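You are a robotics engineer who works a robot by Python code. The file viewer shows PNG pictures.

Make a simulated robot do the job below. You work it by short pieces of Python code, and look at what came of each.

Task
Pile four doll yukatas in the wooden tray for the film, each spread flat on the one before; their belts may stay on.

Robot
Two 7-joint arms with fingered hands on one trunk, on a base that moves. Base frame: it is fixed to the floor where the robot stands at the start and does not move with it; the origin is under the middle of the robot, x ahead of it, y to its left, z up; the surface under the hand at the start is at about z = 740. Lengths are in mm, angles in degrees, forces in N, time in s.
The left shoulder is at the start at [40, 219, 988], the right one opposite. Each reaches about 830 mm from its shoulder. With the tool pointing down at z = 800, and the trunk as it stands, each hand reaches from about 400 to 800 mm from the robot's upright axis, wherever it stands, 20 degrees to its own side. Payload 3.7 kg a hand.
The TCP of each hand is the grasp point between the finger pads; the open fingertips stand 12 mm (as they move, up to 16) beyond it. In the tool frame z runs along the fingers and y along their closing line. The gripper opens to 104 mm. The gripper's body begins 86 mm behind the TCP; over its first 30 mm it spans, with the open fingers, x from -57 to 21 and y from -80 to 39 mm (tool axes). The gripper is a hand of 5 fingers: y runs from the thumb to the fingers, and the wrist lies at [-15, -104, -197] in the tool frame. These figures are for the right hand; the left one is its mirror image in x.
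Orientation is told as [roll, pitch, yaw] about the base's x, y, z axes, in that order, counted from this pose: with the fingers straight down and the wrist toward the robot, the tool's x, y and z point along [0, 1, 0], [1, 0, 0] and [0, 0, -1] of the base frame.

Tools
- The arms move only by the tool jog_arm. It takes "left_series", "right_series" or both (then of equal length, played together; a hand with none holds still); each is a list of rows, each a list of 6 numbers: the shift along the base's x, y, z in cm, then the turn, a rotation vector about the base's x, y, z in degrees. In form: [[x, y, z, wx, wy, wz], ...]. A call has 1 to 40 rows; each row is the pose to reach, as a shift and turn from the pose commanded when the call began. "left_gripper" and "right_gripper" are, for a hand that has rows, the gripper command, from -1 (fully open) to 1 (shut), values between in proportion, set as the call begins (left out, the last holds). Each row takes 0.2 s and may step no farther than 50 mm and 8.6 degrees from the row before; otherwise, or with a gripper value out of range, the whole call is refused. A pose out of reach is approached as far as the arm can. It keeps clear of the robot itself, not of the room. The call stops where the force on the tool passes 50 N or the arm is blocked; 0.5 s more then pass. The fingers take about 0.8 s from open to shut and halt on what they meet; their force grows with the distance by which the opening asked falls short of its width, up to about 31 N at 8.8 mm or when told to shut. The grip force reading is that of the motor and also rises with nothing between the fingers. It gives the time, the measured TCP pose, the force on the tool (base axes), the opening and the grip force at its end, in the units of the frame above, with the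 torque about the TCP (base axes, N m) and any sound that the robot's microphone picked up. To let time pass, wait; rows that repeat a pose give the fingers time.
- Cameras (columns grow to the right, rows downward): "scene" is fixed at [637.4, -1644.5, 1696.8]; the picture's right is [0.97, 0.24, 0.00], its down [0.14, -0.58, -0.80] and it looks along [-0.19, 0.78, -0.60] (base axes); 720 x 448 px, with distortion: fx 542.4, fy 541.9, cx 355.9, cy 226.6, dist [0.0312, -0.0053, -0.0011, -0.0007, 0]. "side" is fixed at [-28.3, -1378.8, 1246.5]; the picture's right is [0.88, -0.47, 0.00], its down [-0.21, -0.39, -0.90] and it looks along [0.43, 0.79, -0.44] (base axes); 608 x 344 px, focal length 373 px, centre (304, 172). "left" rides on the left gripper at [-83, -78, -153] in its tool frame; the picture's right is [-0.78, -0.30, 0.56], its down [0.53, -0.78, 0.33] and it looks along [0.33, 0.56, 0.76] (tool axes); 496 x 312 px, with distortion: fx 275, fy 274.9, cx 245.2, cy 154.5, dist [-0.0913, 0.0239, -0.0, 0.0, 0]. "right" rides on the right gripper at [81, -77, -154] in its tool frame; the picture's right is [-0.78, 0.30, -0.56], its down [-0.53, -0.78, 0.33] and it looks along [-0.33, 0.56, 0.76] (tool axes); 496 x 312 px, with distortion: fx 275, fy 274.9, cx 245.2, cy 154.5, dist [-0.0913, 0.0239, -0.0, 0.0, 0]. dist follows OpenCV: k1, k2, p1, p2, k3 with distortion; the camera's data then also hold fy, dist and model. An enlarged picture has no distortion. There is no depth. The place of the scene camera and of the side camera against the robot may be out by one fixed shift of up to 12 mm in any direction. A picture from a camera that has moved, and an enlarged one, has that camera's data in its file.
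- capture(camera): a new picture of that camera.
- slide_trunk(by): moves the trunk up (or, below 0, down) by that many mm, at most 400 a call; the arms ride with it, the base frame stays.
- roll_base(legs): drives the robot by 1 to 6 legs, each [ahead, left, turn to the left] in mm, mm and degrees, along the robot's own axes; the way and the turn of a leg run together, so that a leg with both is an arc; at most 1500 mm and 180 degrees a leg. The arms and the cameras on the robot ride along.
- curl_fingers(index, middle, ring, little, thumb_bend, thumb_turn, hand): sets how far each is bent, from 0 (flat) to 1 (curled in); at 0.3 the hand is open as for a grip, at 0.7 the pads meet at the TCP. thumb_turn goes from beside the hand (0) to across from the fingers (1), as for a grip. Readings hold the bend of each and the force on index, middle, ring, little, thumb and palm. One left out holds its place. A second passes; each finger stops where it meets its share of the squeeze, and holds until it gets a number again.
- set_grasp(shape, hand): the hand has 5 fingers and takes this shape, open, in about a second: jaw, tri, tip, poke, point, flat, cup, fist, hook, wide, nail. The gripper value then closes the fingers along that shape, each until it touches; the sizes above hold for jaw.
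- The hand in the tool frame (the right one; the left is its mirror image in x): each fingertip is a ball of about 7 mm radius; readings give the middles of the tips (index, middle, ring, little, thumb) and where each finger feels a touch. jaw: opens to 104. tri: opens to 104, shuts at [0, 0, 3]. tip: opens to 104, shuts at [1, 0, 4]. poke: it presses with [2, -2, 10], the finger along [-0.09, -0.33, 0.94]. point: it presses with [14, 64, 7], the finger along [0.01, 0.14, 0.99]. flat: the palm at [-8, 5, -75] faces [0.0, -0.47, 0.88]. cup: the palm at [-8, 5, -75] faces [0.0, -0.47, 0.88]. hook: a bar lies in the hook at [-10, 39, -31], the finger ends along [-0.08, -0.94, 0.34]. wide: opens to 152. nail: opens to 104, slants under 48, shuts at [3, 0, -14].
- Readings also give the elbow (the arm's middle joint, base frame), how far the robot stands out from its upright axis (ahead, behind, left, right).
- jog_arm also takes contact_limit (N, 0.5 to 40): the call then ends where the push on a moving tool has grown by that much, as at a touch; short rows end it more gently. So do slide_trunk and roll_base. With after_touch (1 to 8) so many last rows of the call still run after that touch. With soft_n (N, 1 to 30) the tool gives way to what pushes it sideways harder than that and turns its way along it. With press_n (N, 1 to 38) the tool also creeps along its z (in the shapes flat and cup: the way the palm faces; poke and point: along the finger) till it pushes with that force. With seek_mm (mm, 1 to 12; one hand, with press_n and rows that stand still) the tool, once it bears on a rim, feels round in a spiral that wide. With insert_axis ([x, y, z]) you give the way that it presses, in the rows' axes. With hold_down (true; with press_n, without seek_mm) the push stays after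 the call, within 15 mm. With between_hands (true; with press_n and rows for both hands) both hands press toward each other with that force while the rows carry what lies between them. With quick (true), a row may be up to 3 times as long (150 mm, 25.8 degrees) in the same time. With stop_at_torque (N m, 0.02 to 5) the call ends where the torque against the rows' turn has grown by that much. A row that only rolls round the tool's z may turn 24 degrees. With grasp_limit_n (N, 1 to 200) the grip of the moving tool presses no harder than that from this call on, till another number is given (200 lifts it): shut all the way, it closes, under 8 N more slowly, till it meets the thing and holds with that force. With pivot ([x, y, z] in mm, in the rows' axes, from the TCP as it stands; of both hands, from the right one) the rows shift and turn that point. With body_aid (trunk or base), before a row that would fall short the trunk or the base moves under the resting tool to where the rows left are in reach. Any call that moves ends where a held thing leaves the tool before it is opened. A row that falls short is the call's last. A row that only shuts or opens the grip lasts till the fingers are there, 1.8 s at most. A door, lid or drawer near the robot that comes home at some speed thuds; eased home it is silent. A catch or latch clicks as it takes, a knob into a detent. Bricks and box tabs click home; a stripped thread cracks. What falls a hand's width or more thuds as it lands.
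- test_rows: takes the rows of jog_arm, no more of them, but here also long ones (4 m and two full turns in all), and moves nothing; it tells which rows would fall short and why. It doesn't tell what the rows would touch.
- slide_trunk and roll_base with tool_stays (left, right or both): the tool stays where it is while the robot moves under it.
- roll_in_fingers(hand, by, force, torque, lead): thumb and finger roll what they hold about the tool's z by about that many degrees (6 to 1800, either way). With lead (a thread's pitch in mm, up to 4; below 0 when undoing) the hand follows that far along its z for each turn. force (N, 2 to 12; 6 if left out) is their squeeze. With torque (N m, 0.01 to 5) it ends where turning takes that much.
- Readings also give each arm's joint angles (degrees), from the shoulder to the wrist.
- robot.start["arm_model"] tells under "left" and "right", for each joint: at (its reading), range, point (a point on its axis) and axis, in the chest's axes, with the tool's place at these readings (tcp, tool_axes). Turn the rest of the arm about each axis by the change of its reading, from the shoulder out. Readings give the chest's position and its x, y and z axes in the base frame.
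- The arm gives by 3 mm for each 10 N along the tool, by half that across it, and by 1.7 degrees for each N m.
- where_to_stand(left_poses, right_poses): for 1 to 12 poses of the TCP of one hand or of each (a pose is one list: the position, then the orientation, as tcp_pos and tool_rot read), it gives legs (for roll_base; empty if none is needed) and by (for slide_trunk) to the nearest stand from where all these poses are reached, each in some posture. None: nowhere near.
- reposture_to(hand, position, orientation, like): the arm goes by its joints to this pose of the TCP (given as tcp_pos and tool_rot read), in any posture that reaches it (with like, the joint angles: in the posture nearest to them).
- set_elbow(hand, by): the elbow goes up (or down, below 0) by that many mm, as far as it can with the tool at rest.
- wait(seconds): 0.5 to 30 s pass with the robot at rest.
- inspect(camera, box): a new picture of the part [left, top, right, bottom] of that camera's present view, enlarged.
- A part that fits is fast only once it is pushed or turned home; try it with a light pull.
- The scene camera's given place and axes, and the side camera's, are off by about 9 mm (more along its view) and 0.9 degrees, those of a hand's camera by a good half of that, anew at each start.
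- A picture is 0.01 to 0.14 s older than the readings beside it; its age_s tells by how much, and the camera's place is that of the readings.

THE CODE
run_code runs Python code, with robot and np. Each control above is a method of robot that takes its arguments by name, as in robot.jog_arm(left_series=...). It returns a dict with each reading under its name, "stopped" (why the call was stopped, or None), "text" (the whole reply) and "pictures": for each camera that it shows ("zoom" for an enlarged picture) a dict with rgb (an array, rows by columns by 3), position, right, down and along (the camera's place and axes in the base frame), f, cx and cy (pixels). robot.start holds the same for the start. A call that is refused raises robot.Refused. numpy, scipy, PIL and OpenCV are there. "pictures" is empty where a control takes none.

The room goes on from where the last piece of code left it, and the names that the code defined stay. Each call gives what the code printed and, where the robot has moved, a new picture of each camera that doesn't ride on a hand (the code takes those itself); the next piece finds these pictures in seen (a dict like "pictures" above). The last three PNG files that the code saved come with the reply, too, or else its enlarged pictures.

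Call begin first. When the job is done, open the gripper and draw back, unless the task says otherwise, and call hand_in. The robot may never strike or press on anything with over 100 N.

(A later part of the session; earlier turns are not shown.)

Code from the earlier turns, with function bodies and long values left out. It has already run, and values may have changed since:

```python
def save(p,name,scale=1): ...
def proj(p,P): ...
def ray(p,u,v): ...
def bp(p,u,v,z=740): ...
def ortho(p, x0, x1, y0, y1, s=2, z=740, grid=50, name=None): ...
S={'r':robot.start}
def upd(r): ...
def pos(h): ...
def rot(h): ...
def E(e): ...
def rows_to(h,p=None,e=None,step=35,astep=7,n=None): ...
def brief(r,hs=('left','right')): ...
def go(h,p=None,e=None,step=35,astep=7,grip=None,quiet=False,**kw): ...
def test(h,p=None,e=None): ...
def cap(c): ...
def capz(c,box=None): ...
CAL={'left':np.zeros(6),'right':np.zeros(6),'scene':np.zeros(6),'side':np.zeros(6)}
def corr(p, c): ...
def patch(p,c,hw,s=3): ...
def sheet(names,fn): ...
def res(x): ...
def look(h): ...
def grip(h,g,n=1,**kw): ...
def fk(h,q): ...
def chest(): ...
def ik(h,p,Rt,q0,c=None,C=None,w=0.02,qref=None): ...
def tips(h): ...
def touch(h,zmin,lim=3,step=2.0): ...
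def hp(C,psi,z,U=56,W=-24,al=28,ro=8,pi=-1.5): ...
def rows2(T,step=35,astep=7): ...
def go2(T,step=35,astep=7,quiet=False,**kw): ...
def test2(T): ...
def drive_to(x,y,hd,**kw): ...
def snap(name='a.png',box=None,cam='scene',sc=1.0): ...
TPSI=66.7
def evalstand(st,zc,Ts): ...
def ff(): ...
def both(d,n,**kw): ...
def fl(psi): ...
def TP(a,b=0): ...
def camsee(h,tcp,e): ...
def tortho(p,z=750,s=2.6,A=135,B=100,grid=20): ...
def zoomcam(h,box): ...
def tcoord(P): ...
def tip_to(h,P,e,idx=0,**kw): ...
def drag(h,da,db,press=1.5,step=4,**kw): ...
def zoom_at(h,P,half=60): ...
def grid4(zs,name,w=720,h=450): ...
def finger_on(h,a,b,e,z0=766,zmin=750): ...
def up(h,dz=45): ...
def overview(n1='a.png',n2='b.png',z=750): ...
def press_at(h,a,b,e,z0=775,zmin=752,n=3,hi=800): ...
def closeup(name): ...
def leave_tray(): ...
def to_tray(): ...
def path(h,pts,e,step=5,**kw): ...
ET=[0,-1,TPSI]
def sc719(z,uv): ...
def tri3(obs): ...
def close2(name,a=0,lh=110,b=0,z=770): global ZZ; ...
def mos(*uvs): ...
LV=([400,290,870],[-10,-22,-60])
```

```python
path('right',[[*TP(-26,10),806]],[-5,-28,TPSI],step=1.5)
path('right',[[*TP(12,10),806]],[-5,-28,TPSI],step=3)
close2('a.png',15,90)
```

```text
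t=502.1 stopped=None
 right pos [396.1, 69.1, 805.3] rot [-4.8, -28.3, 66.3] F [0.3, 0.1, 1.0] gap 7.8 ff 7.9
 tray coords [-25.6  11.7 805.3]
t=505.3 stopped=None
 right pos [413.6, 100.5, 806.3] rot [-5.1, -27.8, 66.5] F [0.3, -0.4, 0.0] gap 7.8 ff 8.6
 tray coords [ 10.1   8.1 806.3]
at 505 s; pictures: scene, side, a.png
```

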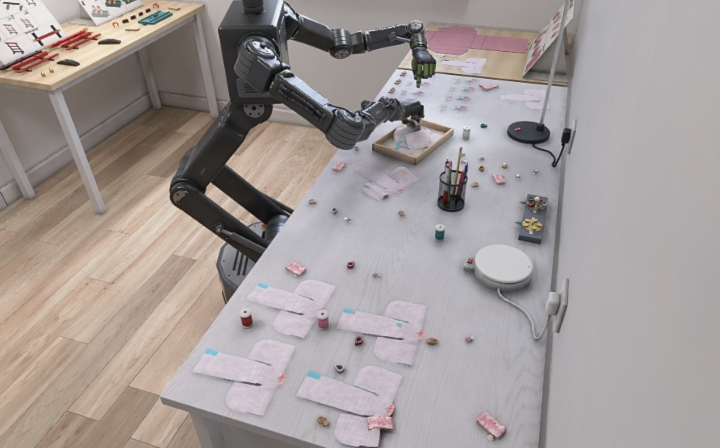

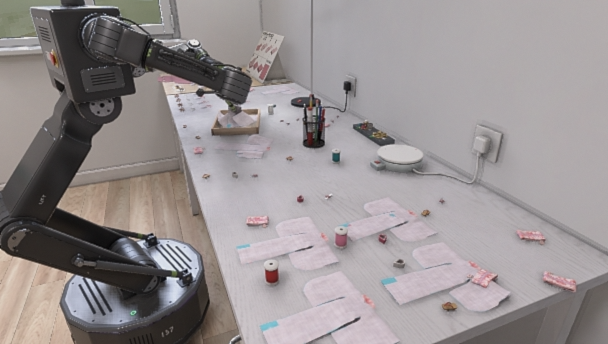

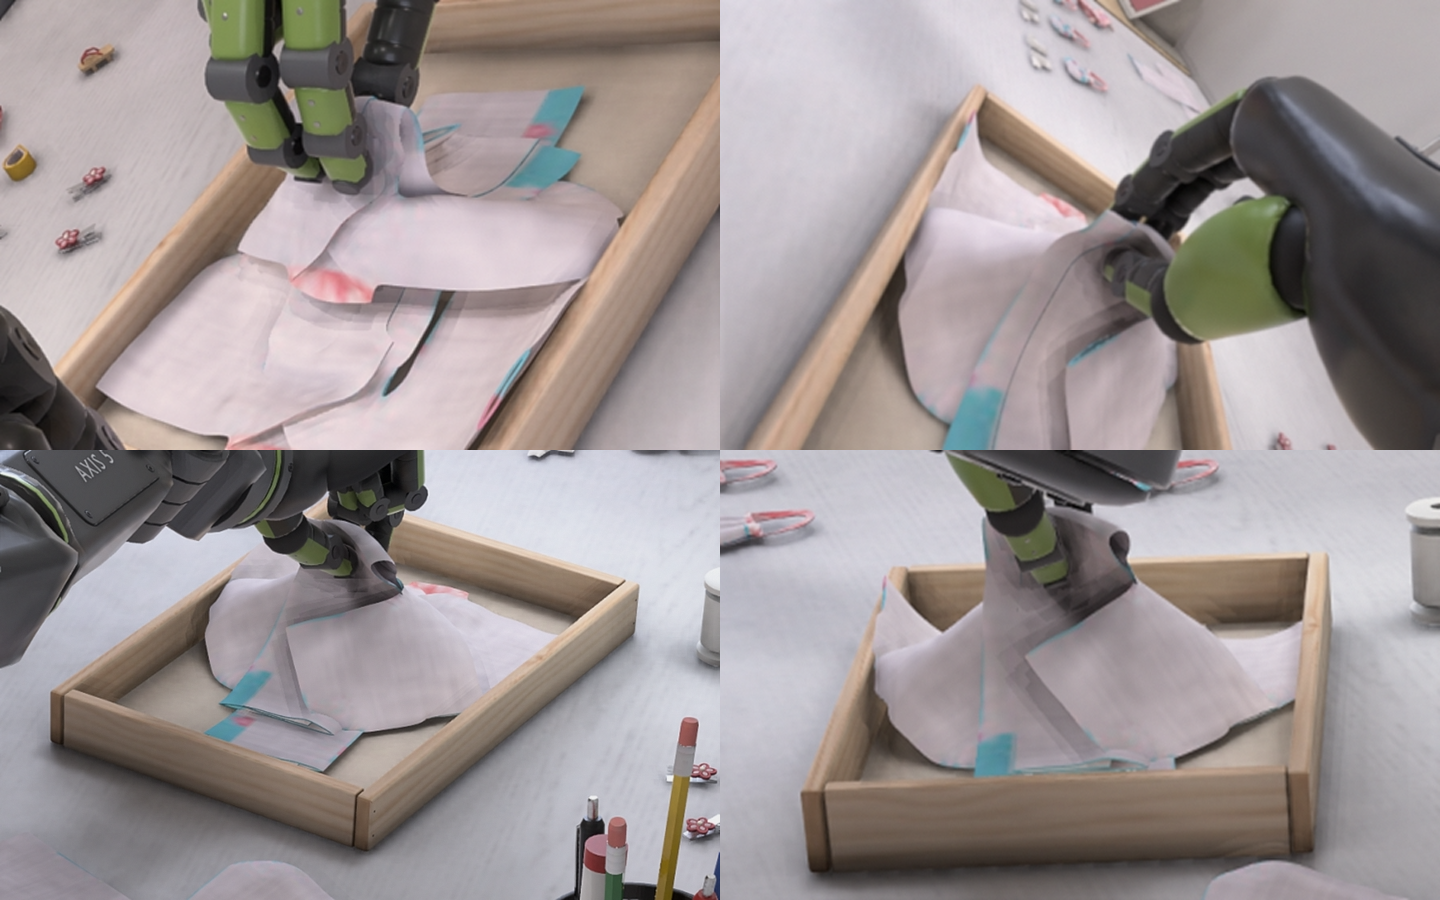

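```python
LV3=([405,320,885],[-10,-16,-60])
go('left',*LV3,step=15,quiet=True)
path('right',[[*TP(62,8),803]],[0,-25,TPSI],step=3)
close2('a.png',55,95)
```

```text
t=511.3 stopped=None
 right pos [433.1, 149.9, 803.4] rot [0.2, -25.0, 66.8] F [-0.2, 0.7, 0.3] gap 7.8 ff 7.6
 tray coords [ 63.2   9.7 803.4]
at 511 s; pictures: scene, side, a.png
```

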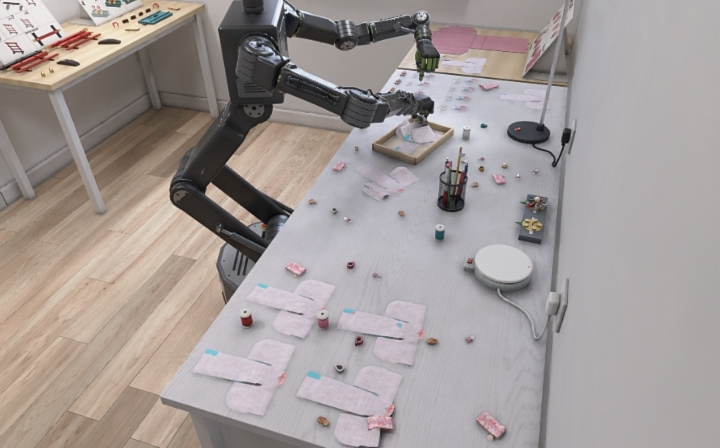

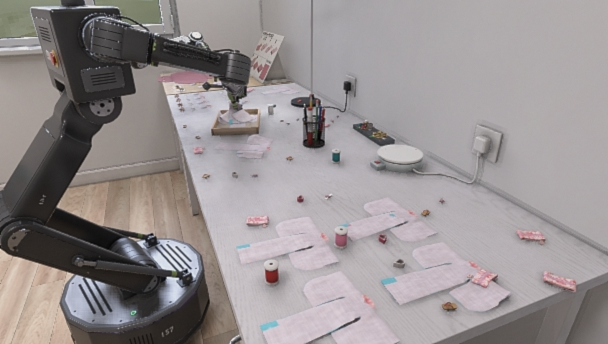

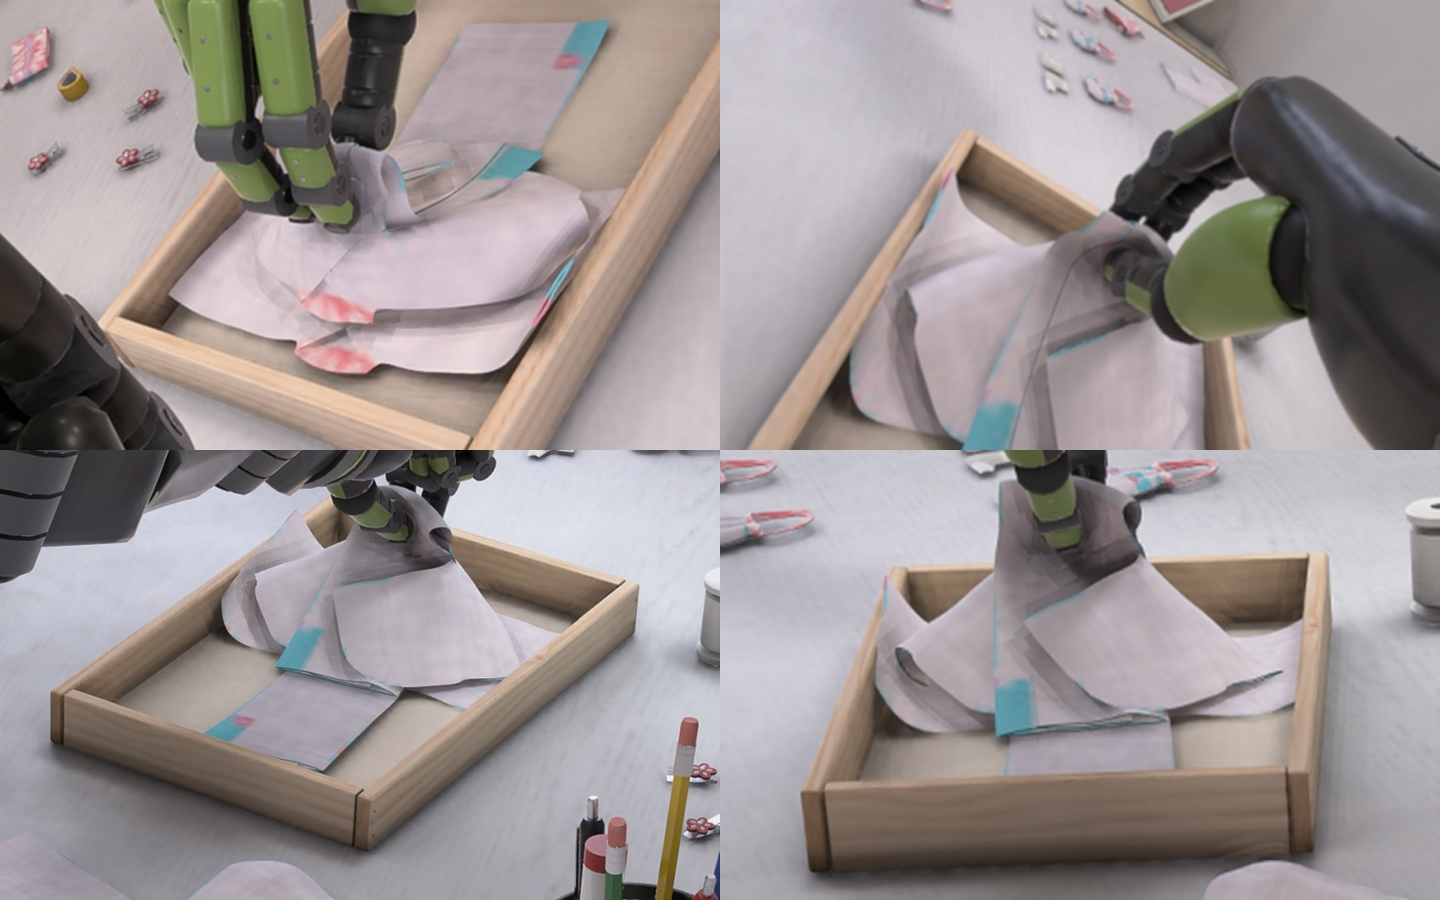

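```python
go('right',[*TP(45,5),900],[0,-8,TPSI],step=7,astep=3,quiet=True)
go('right',[*TP(-150,0),890],ET,step=18,quiet=True)
go('left',*LV,step=20,quiet=True)
close2('a.png',-60,130)
path('right',[[*TP(-152,0),862],[*TP(-120,0),850],[*TP(-118,-6),822],[*TP(-128,-12),800],[*TP(-134,-12),787]],[0,-4,TPSI],step=4)
close2('b.png',-110,80)
```

```text
t=526.3 stopped=None
 right pos [375.2, -38.7, 784.5] rot [0.1, -3.8, 66.6] F [0.2, -0.1, 0.2] gap 7.8 ff 7.6
 tray coords [-132.9  -11.7  784.5]
at 526 s; pictures: scene, side, a.png, b.png
```

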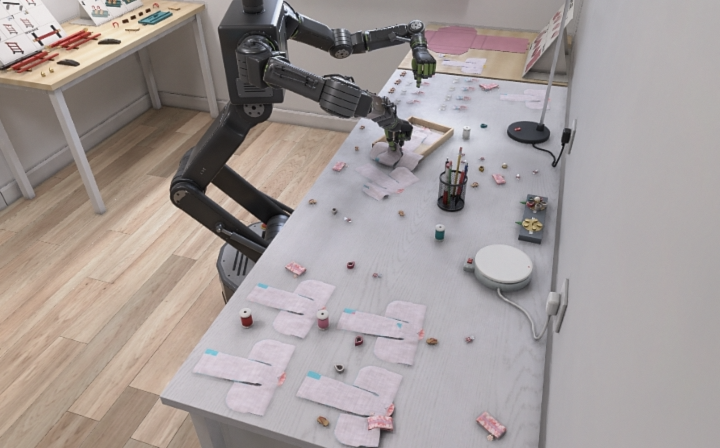

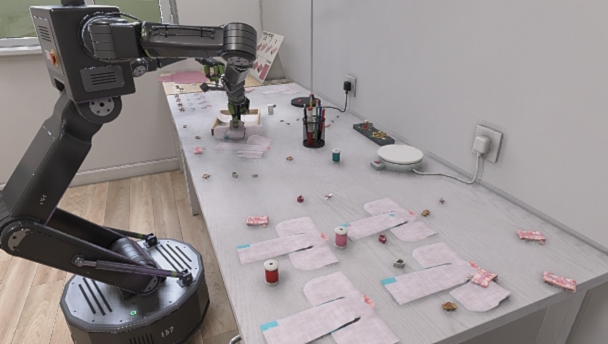

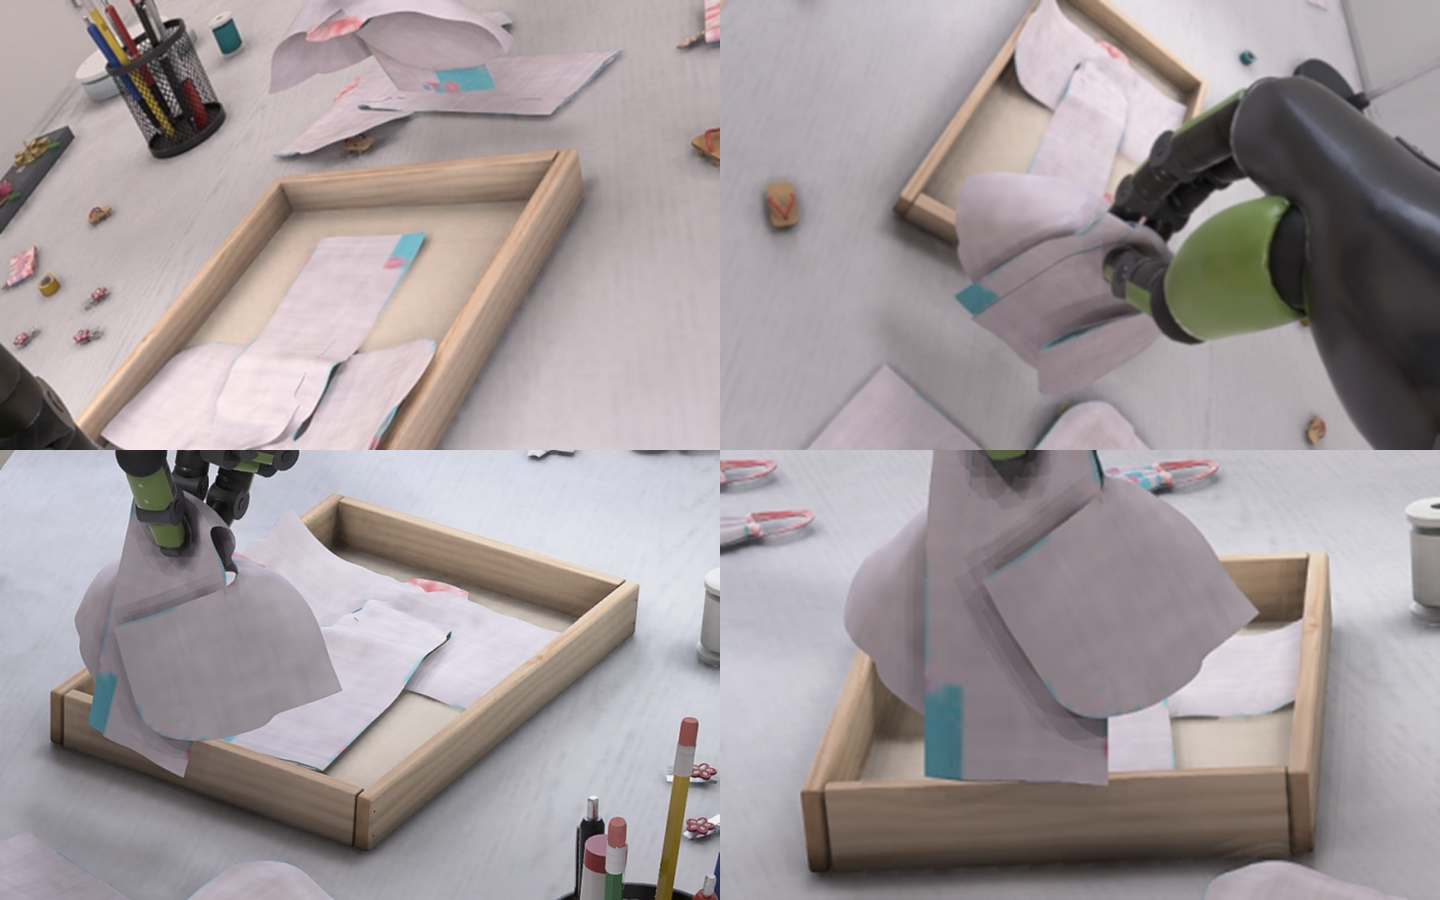

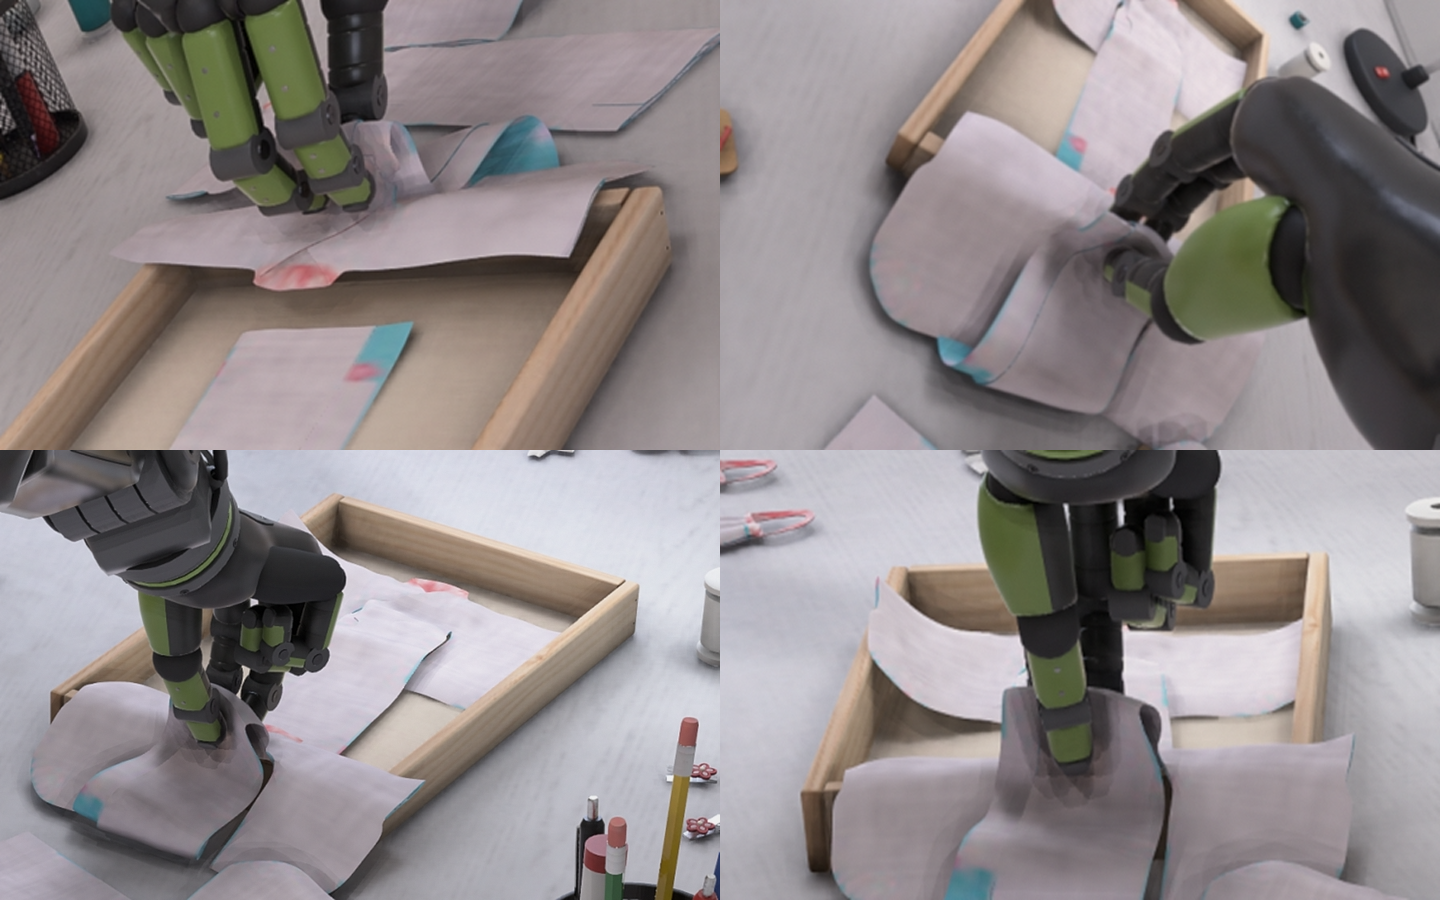

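```python
import inspect as _i
print(pos('right'),rot('right'),pos('left'),rot('left'))
print(tcoord(pos('right')))
close2('a.png',-120,130,0,770)
```

```text
[375.2 -38.7 784.5] Rotation.from_matrix(array([[ 0.39627475, -0.91779917, -0.02471872],
                            [ 0.91573691,  0.39704113, -0.06151624],
                            [ 0.0662739 ,  0.00174149,  0.99779995]])) [400.8 288.8 870.3] Rotation.from_matrix(array([[ 0.46034679,  0.8870183 , -0.0357682 ],
                            [-0.80707383,  0.43495855,  0.399303  ],
                            [ 0.36974676, -0.15495027,  0.91612103]]))
[-132.9  -11.7  784.5]
at 526 s; pictures: a.png
```

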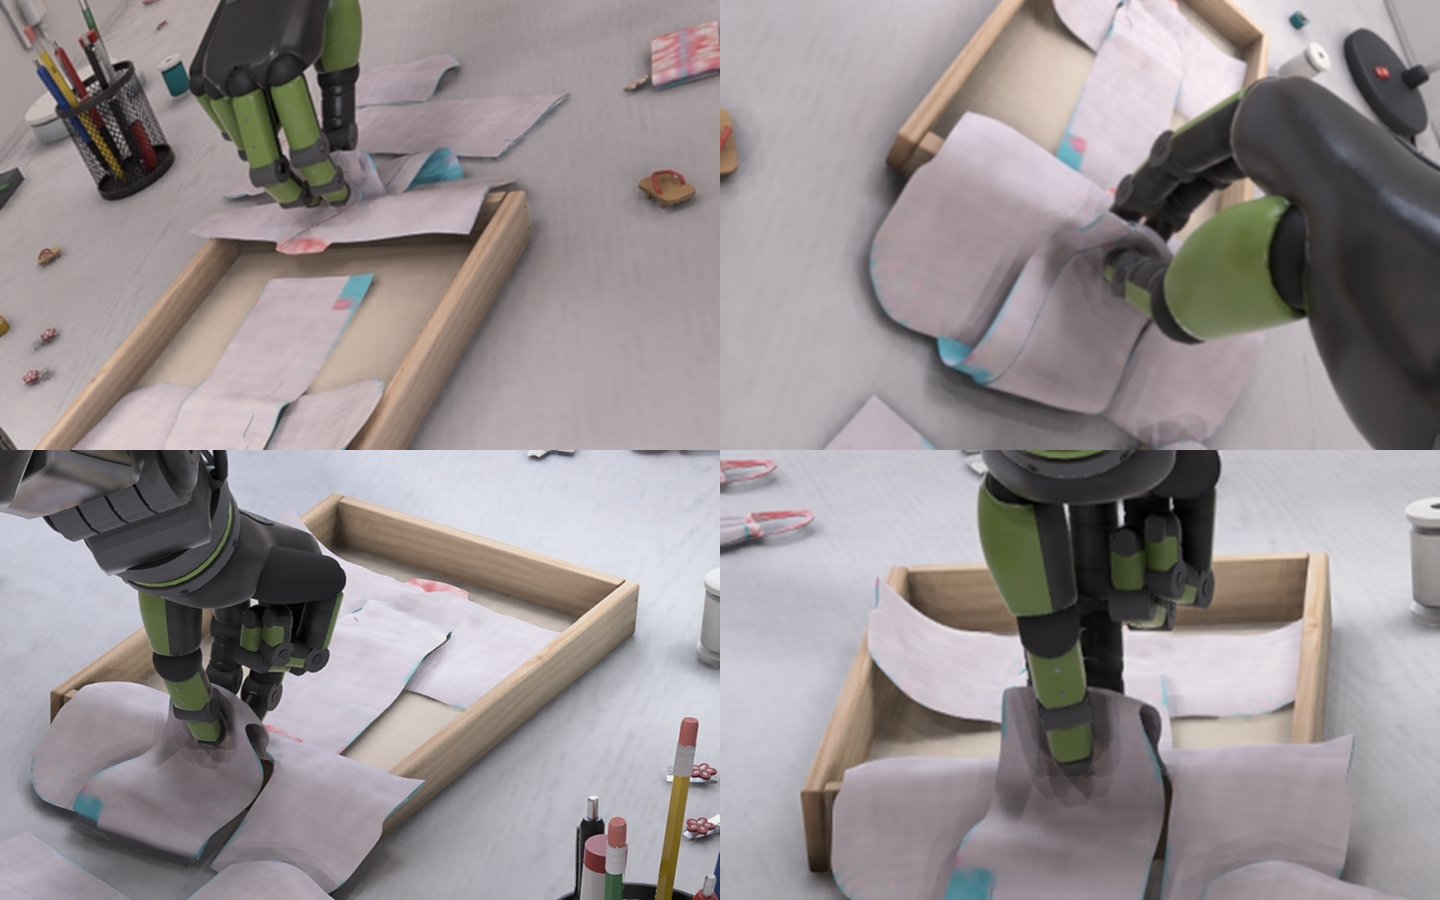

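```python
r=path('right',[[*TP(-133,-8),787],[*TP(-133,8),787]],[0,-4,TPSI],step=3)
close2('a.png',-110,110,30,770)
```

```text
t=528.2 stopped=None
 right pos [355.9, -32.1, 789.3] rot [-0.2, -4.1, 66.7] F [-1.2, 0.1, -0.2] gap 7.8 ff 7.7
 tray coords [-134.5    8.6  789.3]
at 528 s; pictures: scene, side, a.png
```

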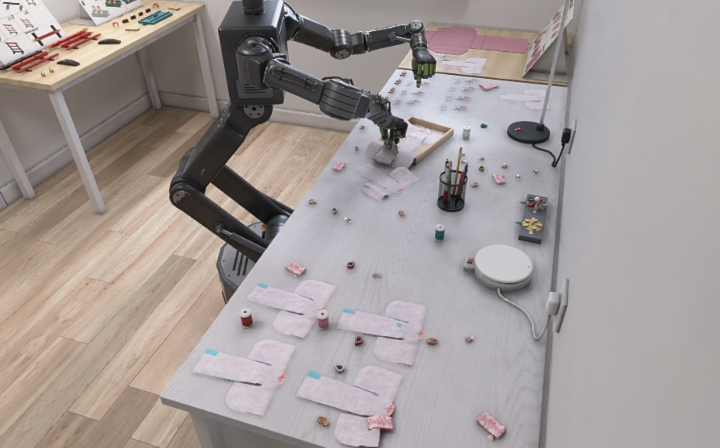

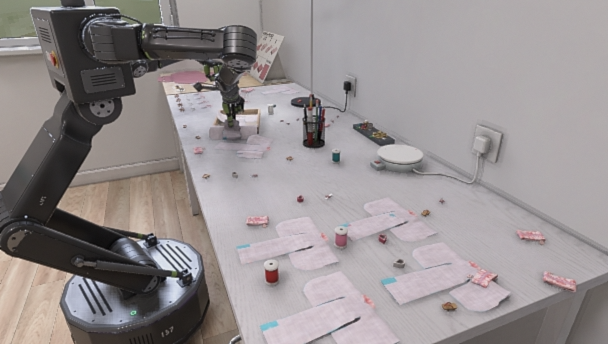

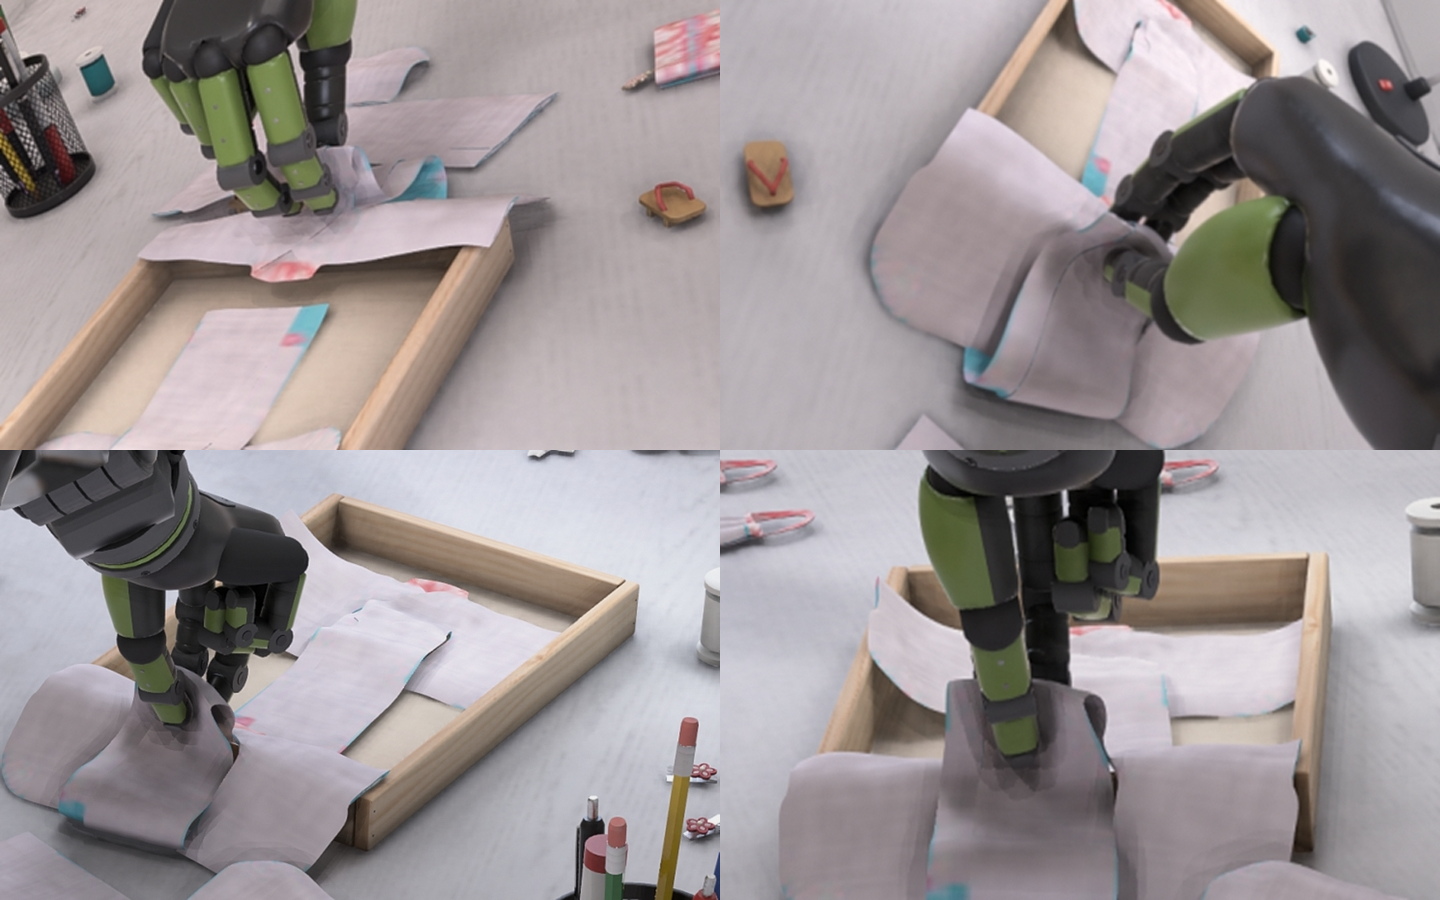

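```python
r=path('right',[[*TP(-133,26),786]],[0,-4,TPSI],step=3)
close2('a.png',-110,110,50,770)
print(tcoord(tips('right')))
```

```text
t=529.7 stopped=None
 right pos [340.2, -24.3, 786.1] rot [-0.2, -4.1, 66.7] F [-0.6, -0.7, 0.1] gap 7.8 ff 7.9
 tray coords [-133.5   26.1  786.1]
[[-124.2   33.5  783.1]
 [-124.2   16.2  783.2]
 [-142.3    1.6  850.1]
 [-145.2  -10.3  857.1]
 [-140.1   27.5  785. ]]
at 530 s; pictures: scene, side, a.png
```

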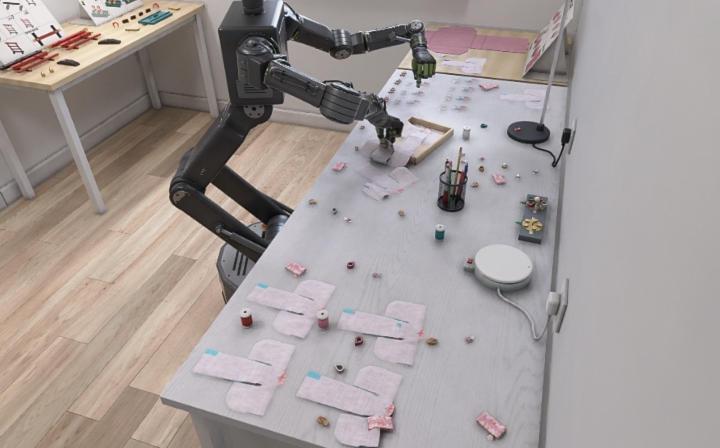

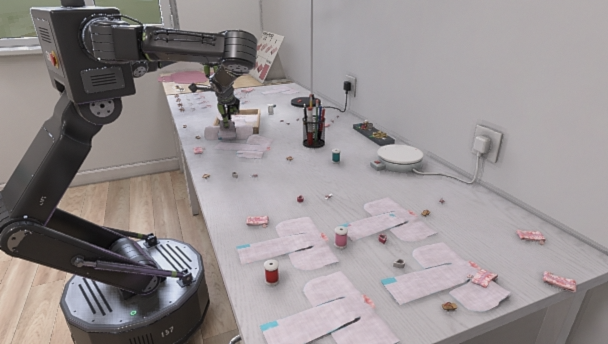

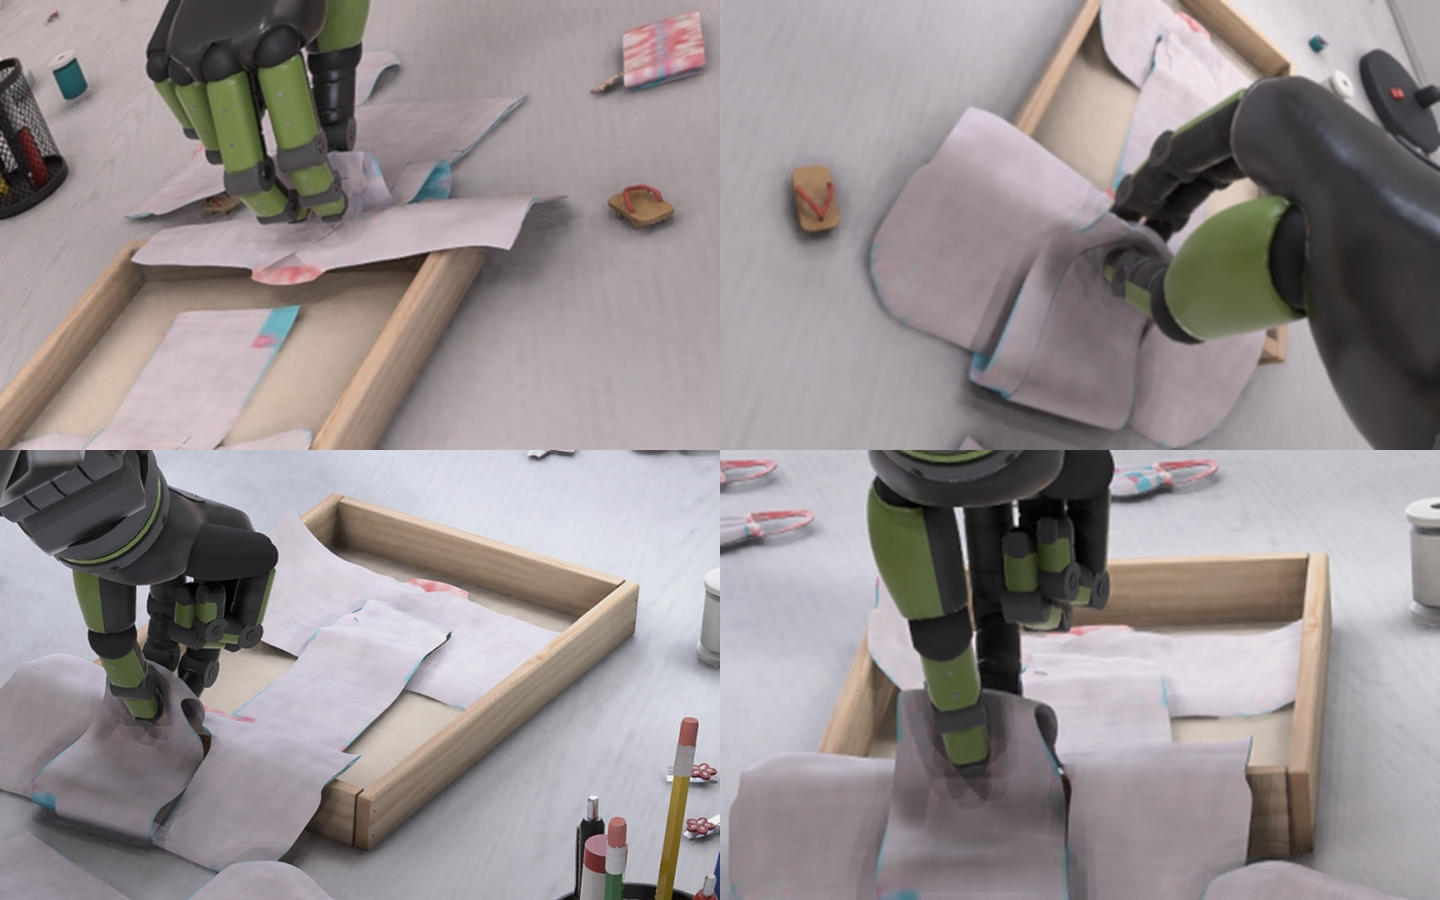

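```python
print('Lcorner',mos((512,249),(969,107)))
print('Rcorner',mos((132,261),(360,757),(1252,737)))
print('sleeve mouth end',mos((535,196),(929,165)))
print('geta',mos((642,207),(815,200)))
for e in ([0,-45,-23],[0,-45,-40],[0,-55,-40],[0,-45,-55]):
    print(e,test('left',[*TP(-112,100),780],e)[:300])
print(S['r']['left_joints'] if 'left_joints' in S['r'] else [k for k in S['r']])
```

```text
Lcorner (array([-101.3,  109.8,  765.1]), [3.4, 2.7])
Rcorner (array([-102.5,  -68.9,  770.5]), [0.5, 1.3, 2.1])
sleeve mouth end (array([-134.7,  108.8,  766.3]), [1.2, 1.1])
geta (array([-157.5,  135.5,  741. ]), [3.5, 3.3])
[0, -45, -23] every row is in reach
left fingertips at the last pose, as now bent (base frame): [[283.0, 23.0, 779.0], [251.0, 49.0, 811.0], [250.0, 67.0, 814.0], [249.0, 80.0, 818.0], [250.0, 33.0, 807.0]]
[0, -45, -40] every row is in reach
left fingertips at the last pose, as now bent (base frame): [[282.0, 23.0, 779.0], [259.0, 56.0, 811.0], [263.0, 74.0, 814.0], [266.0, 87.0, 818.0], [253.0, 42.0, 807.0]]
[0, -55, -40] every row is in reach
left fingertips at the last pose, as now bent (base frame): [[282.0, 23.0, 779.0], [255.0, 59.0, 804.0], [259.0, 77.0, 806.0], [262.0, 91.0, 808.0], [250.0, 44.0, 801.0]]
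[0, -45, -55] every row is in reach
left fingertips at the last pose, as now bent (base frame): [[281.0, 23.0, 779.0], [267.0, 61.0, 811.0], [276.0, 77.0, 814.0], [282.0, 89.0, 818.0], [258.0, 48.0, 807.0]]
['stopped', 'text', 't', 'left_tcp_pos', 'left_tool_rot', 'left_contact_force', 'left_ft_torque', 'left_finger_gap', 'left_finger_force', 'left_shape', 'left_bend', 'left_finger forces', 'left_fingertips', 'left_joint angles', 'left_elbow', 'right_tcp_pos', 'right_tool_rot', 'right_contact_force', 'right_ft_torque', 'right_finger_gap', 'right_finger_force', 'right_shape', 'right_bend', 'right_finger forces', 'right_fingertips', 'right_joint angles', 'right_elbow', 'trunk travel left (down, up)', 'robot x, y, heading', 'stands out', 'chest position', 'chest axes', 'pictures', 'arm_model', "left joints allow a turn about the tool's z of", "right joints allow a turn about the tool's z of", 'right hand out of reach, approached as far as the arm can', 'left_mean force', 'right_mean force', 'right_touch', 'stopped in row 11 (right hand)', 'left_touch', 'stopped in row 11 (left hand)', 'left hand out of reach, approached as far as the arm can', 'stops so far', 'stopped in leg 1', 'stopped in row 8 (right hand)', 'stopped in row 13 (right hand)', 'stopped in row 12 (right hand)', 'stopped in row 14 (right hand)', 'stopped in row 13 (left hand)', 'stopped in row 12 (left hand)']
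at 530 s; pictures: scene, side
```

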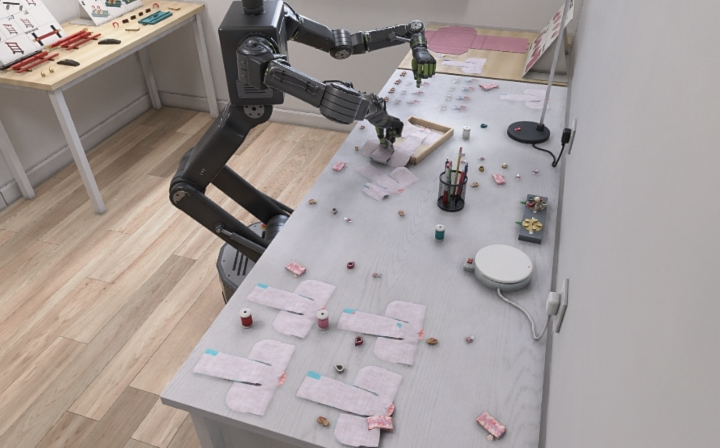

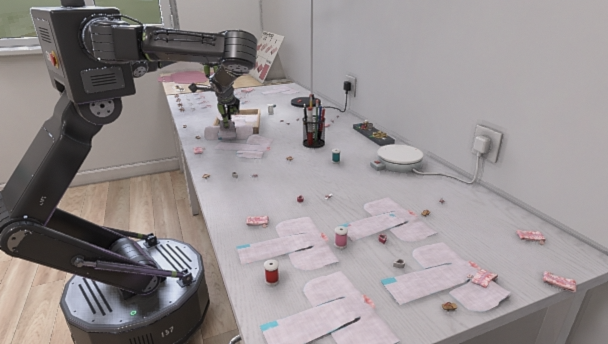

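```python
r=upd(robot.set_grasp(shape='tip',hand='left'))
r=grip('left',0.42,n=4); print(r['left_finger_gap'],r['left_fingertips'])
EL=[0,-50,-30]
r=go('left',[*TP(-60,170),860],[0,-40,-35],step=30,astep=6)
r=go('left',[*TP(-108,135),810],EL,step=20,astep=5)
print(tcoord(tips('left')))
def close3(name,a,b,z=770,lh=70,rh=60):
    global ZZ
    z1=zoom_at('left',[*TP(a,b),z],lh); z2=zoom_at('right',[*TP(a,b),z],rh)
    z3=zoom_at('scene',[*TP(a,b),z],40); z4=zoom_at('side',[*TP(a,b),z],32)
    ZZ=[corr(z1,CAL['left']),corr(z2,CAL['right']),corr(z3,CAL['scene']),corr(z4,CAL['side'])]
    grid4([z1,z2,z3,z4],name)
close3('a.png',-110,105,770,110,110)
```

```text
29.4 [[0.4, 22.0, 3.4], [8.7, -4.6, -47.0], [24.7, -6.9, -56.3], [36.1, -8.5, -62.4], [-0.4, -23.7, 2.9]]
t=535.5 stopped=None
 left pos [235.8, 100.1, 860.5] rot [-0.1, -40.1, -35.0] F [-0.4, 0.8, 0.1] gap 29.6 ff 0.0
t=536.7 stopped=None
 left pos [251.5, 42.5, 809.3] rot [0.0, -50.0, -29.9] F [0.7, 0.0, -0.4] gap 29.6 ff 0.1
[[-108.8  117.3  824. ]
 [ -94.1  171.7  836. ]
 [ -77.2  178.4  840.2]
 [ -65.3  182.8  842.9]
 [-106.2  147.   789.3]]
at 537 s; pictures: scene, side, a.png
```

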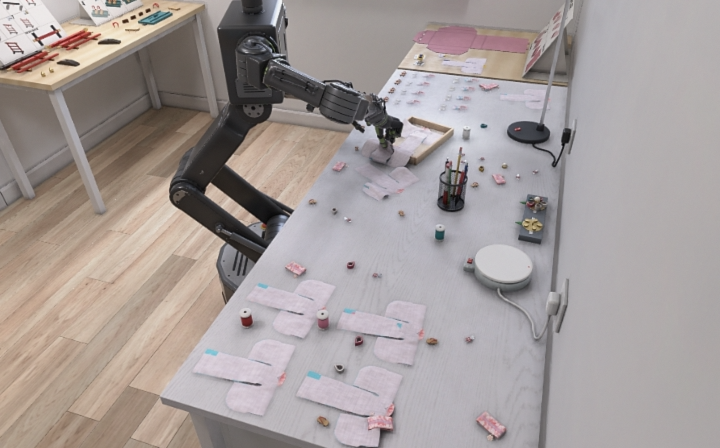

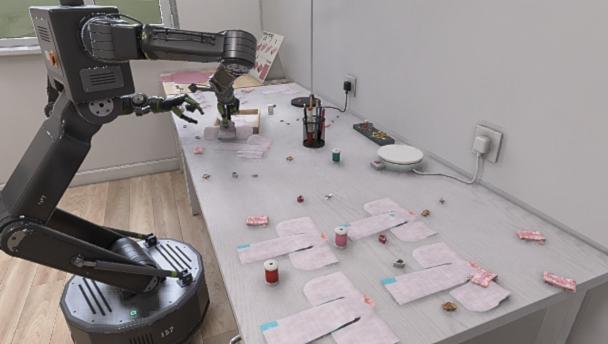

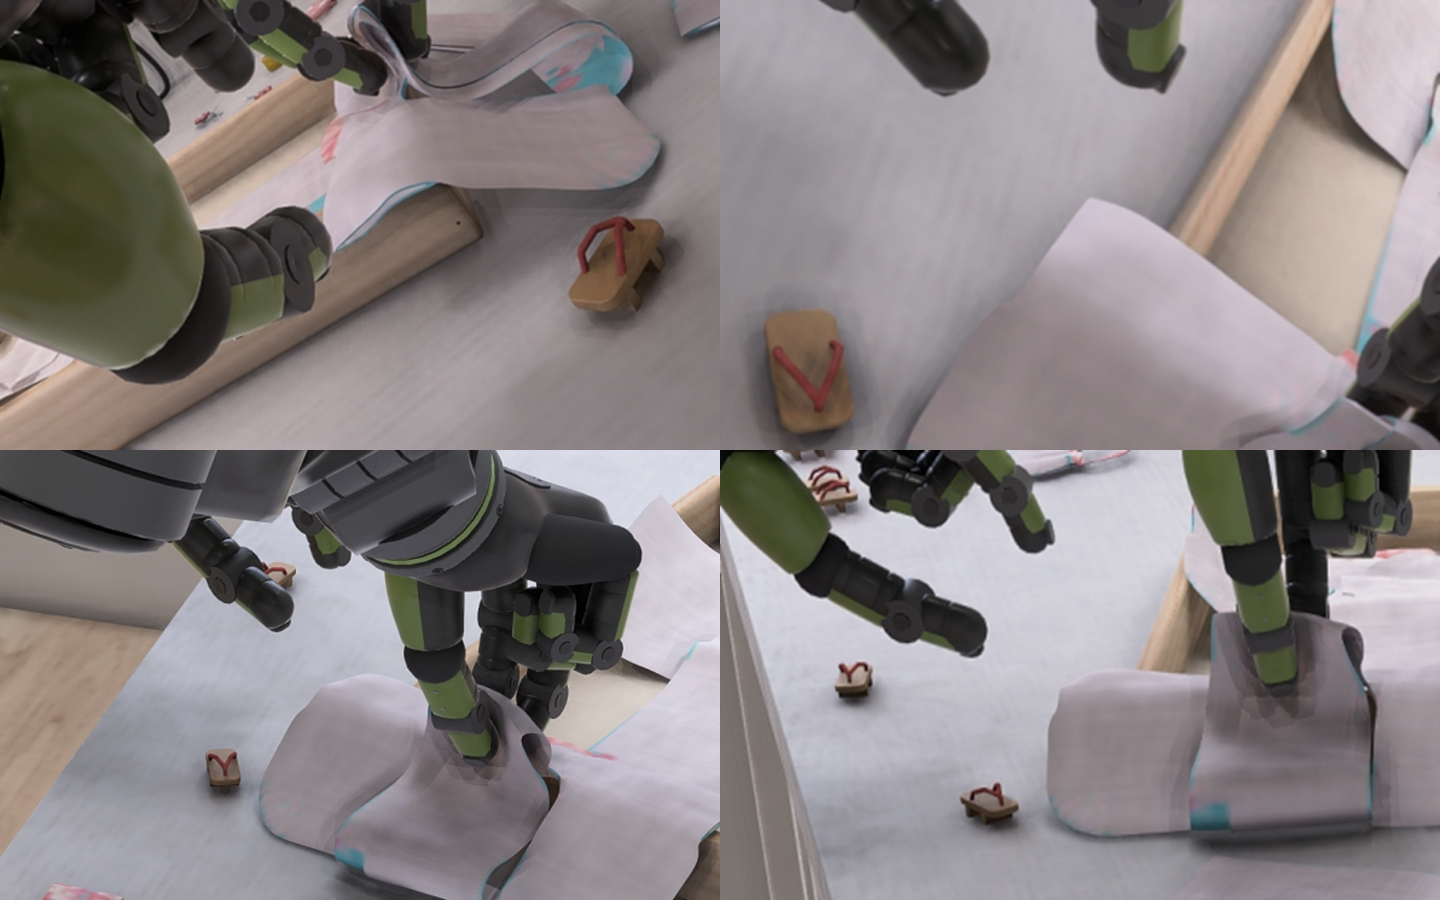

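```python
r=path('left',[[*TP(-111,120),790],[*TP(-112,116),772]],EL,step=4,contact_limit=4)
print(tcoord(tips('left'))[[0,4]])
r=path('left',[[*TP(-113,97),771.5]],EL,step=3,contact_limit=4)
print(tcoord(tips('left'))[[0,4]])
close3('a.png',-110,105,770,90,90)
```

```text
t=539.5 stopped=None
 left pos [266.4, 33.4, 772.0] rot [-0.1, -50.0, -29.9] F [1.2, 0.0, 0.0] gap 29.6 ff 0.0
 tray coords [-109.7  116.7  772. ]
[[-111.2  100.   786.7]
 [-108.6  129.7  752. ]]
t=541.4 stopped=None
 left pos [282.5, 20.9, 771.4] rot [-0.1, -50.0, -29.9] F [0.2, -1.0, -0.5] gap 29.6 ff 0.1
 tray coords [-114.8   97.   771.4]
[[-116.4   80.3  786.1]
 [-113.7  110.   751.4]]
at 541 s; pictures: scene, side, a.png
```

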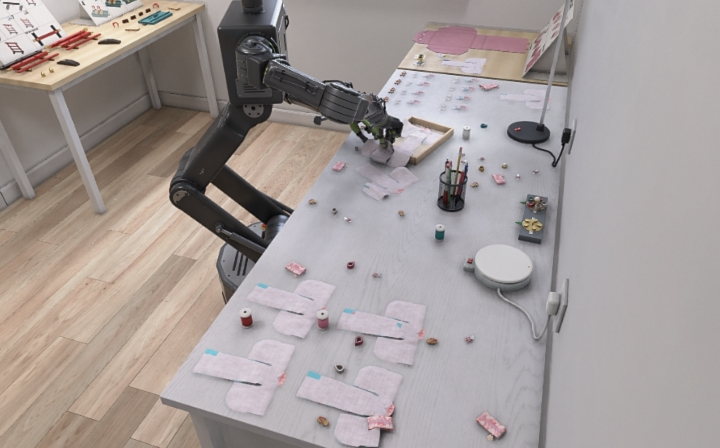

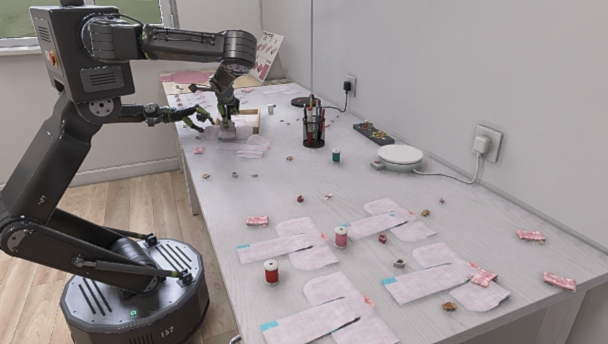

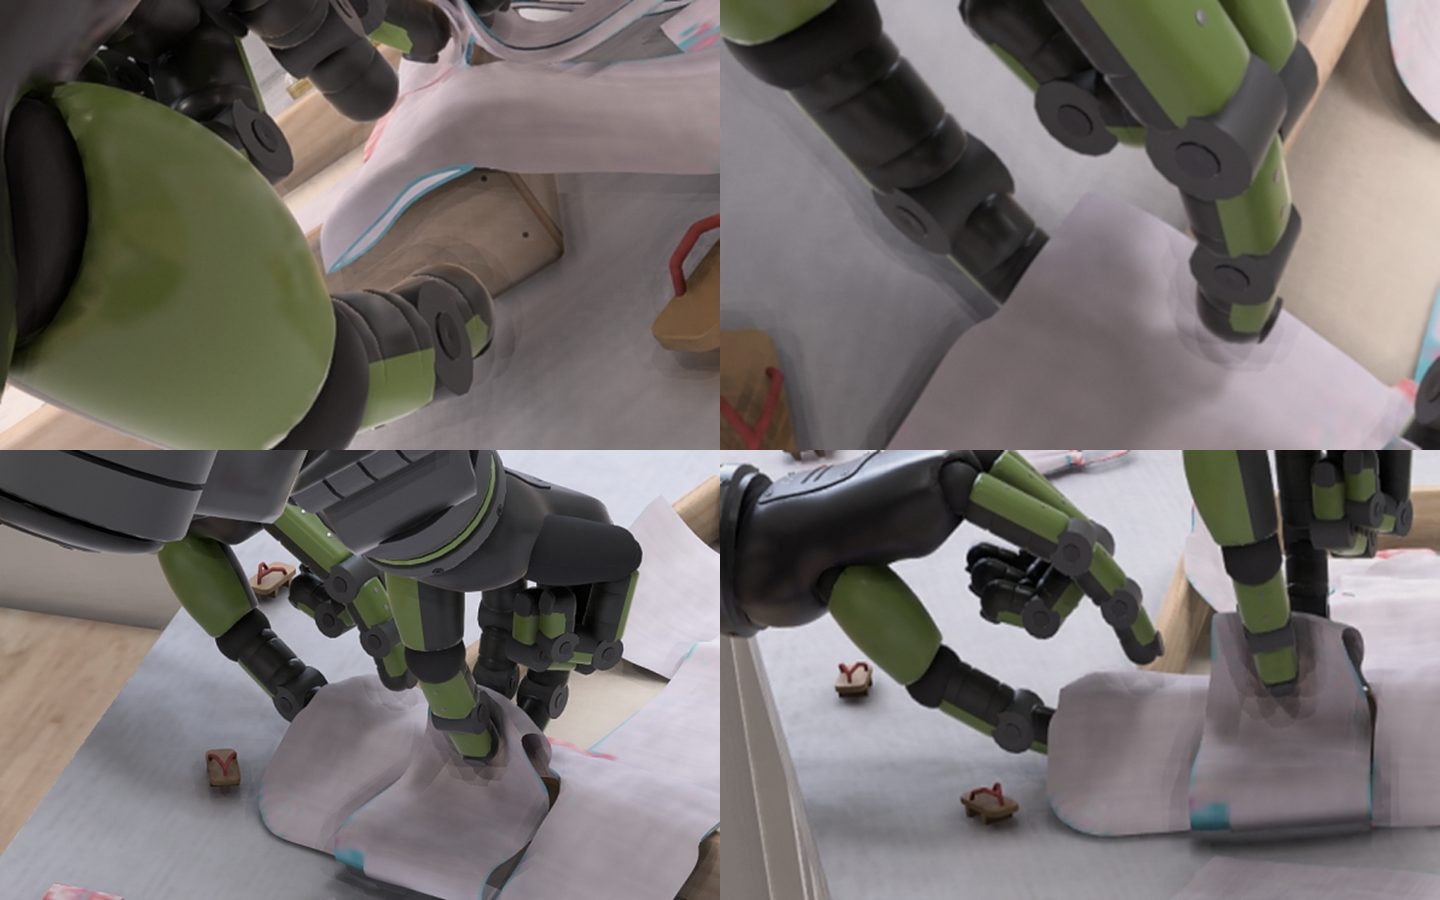

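```python
r=path('left',[[*TP(-112,92),775]],EL,step=3,contact_limit=4)
r=path('left',[[*TP(-112,95),776.5]],EL,step=1.2,left_gripper=0.7)
print(tcoord(tips('left'))[[0,4]])
r=path('left',[[*TP(-112,97),778]],EL,step=1,left_gripper=0.88)
print(tcoord(tips('left'))[[0,4]],r['left_finger forces'])
close3('a.png',-110,100,775,90,90)
```

```text
t=542.2 stopped=None
 left pos [287.9, 21.5, 775.8] rot [-0.1, -50.0, -29.9] F [-0.2, -1.1, -0.4] gap 29.6 ff 0.0
 tray coords [-112.1   92.3  775.8]
t=543.3 stopped=None
 left pos [285.7, 22.4, 776.0] rot [-0.1, -50.0, -29.9] F [-0.6, 0.2, 0.2] gap 15.3 ff 0.0
 tray coords [-112.2   94.6  776. ]
[[-114.2   82.5  784.6]
 [-111.2  101.1  763.4]]
t=545.1 stopped=None
 left pos [284.3, 22.9, 777.9] rot [-0.1, -50.0, -29.9] F [-0.1, 0.3, 0.7] gap 7.0 ff 3.2
 tray coords [-112.3   96.1  777.9]
[[-114.6   90.8  780.4]
 [-112.5   99.9  770.3]] [0.1, 0.0, 0.1, 0.0, 0.0, 0.0]
at 545 s; pictures: scene, side, a.png
```

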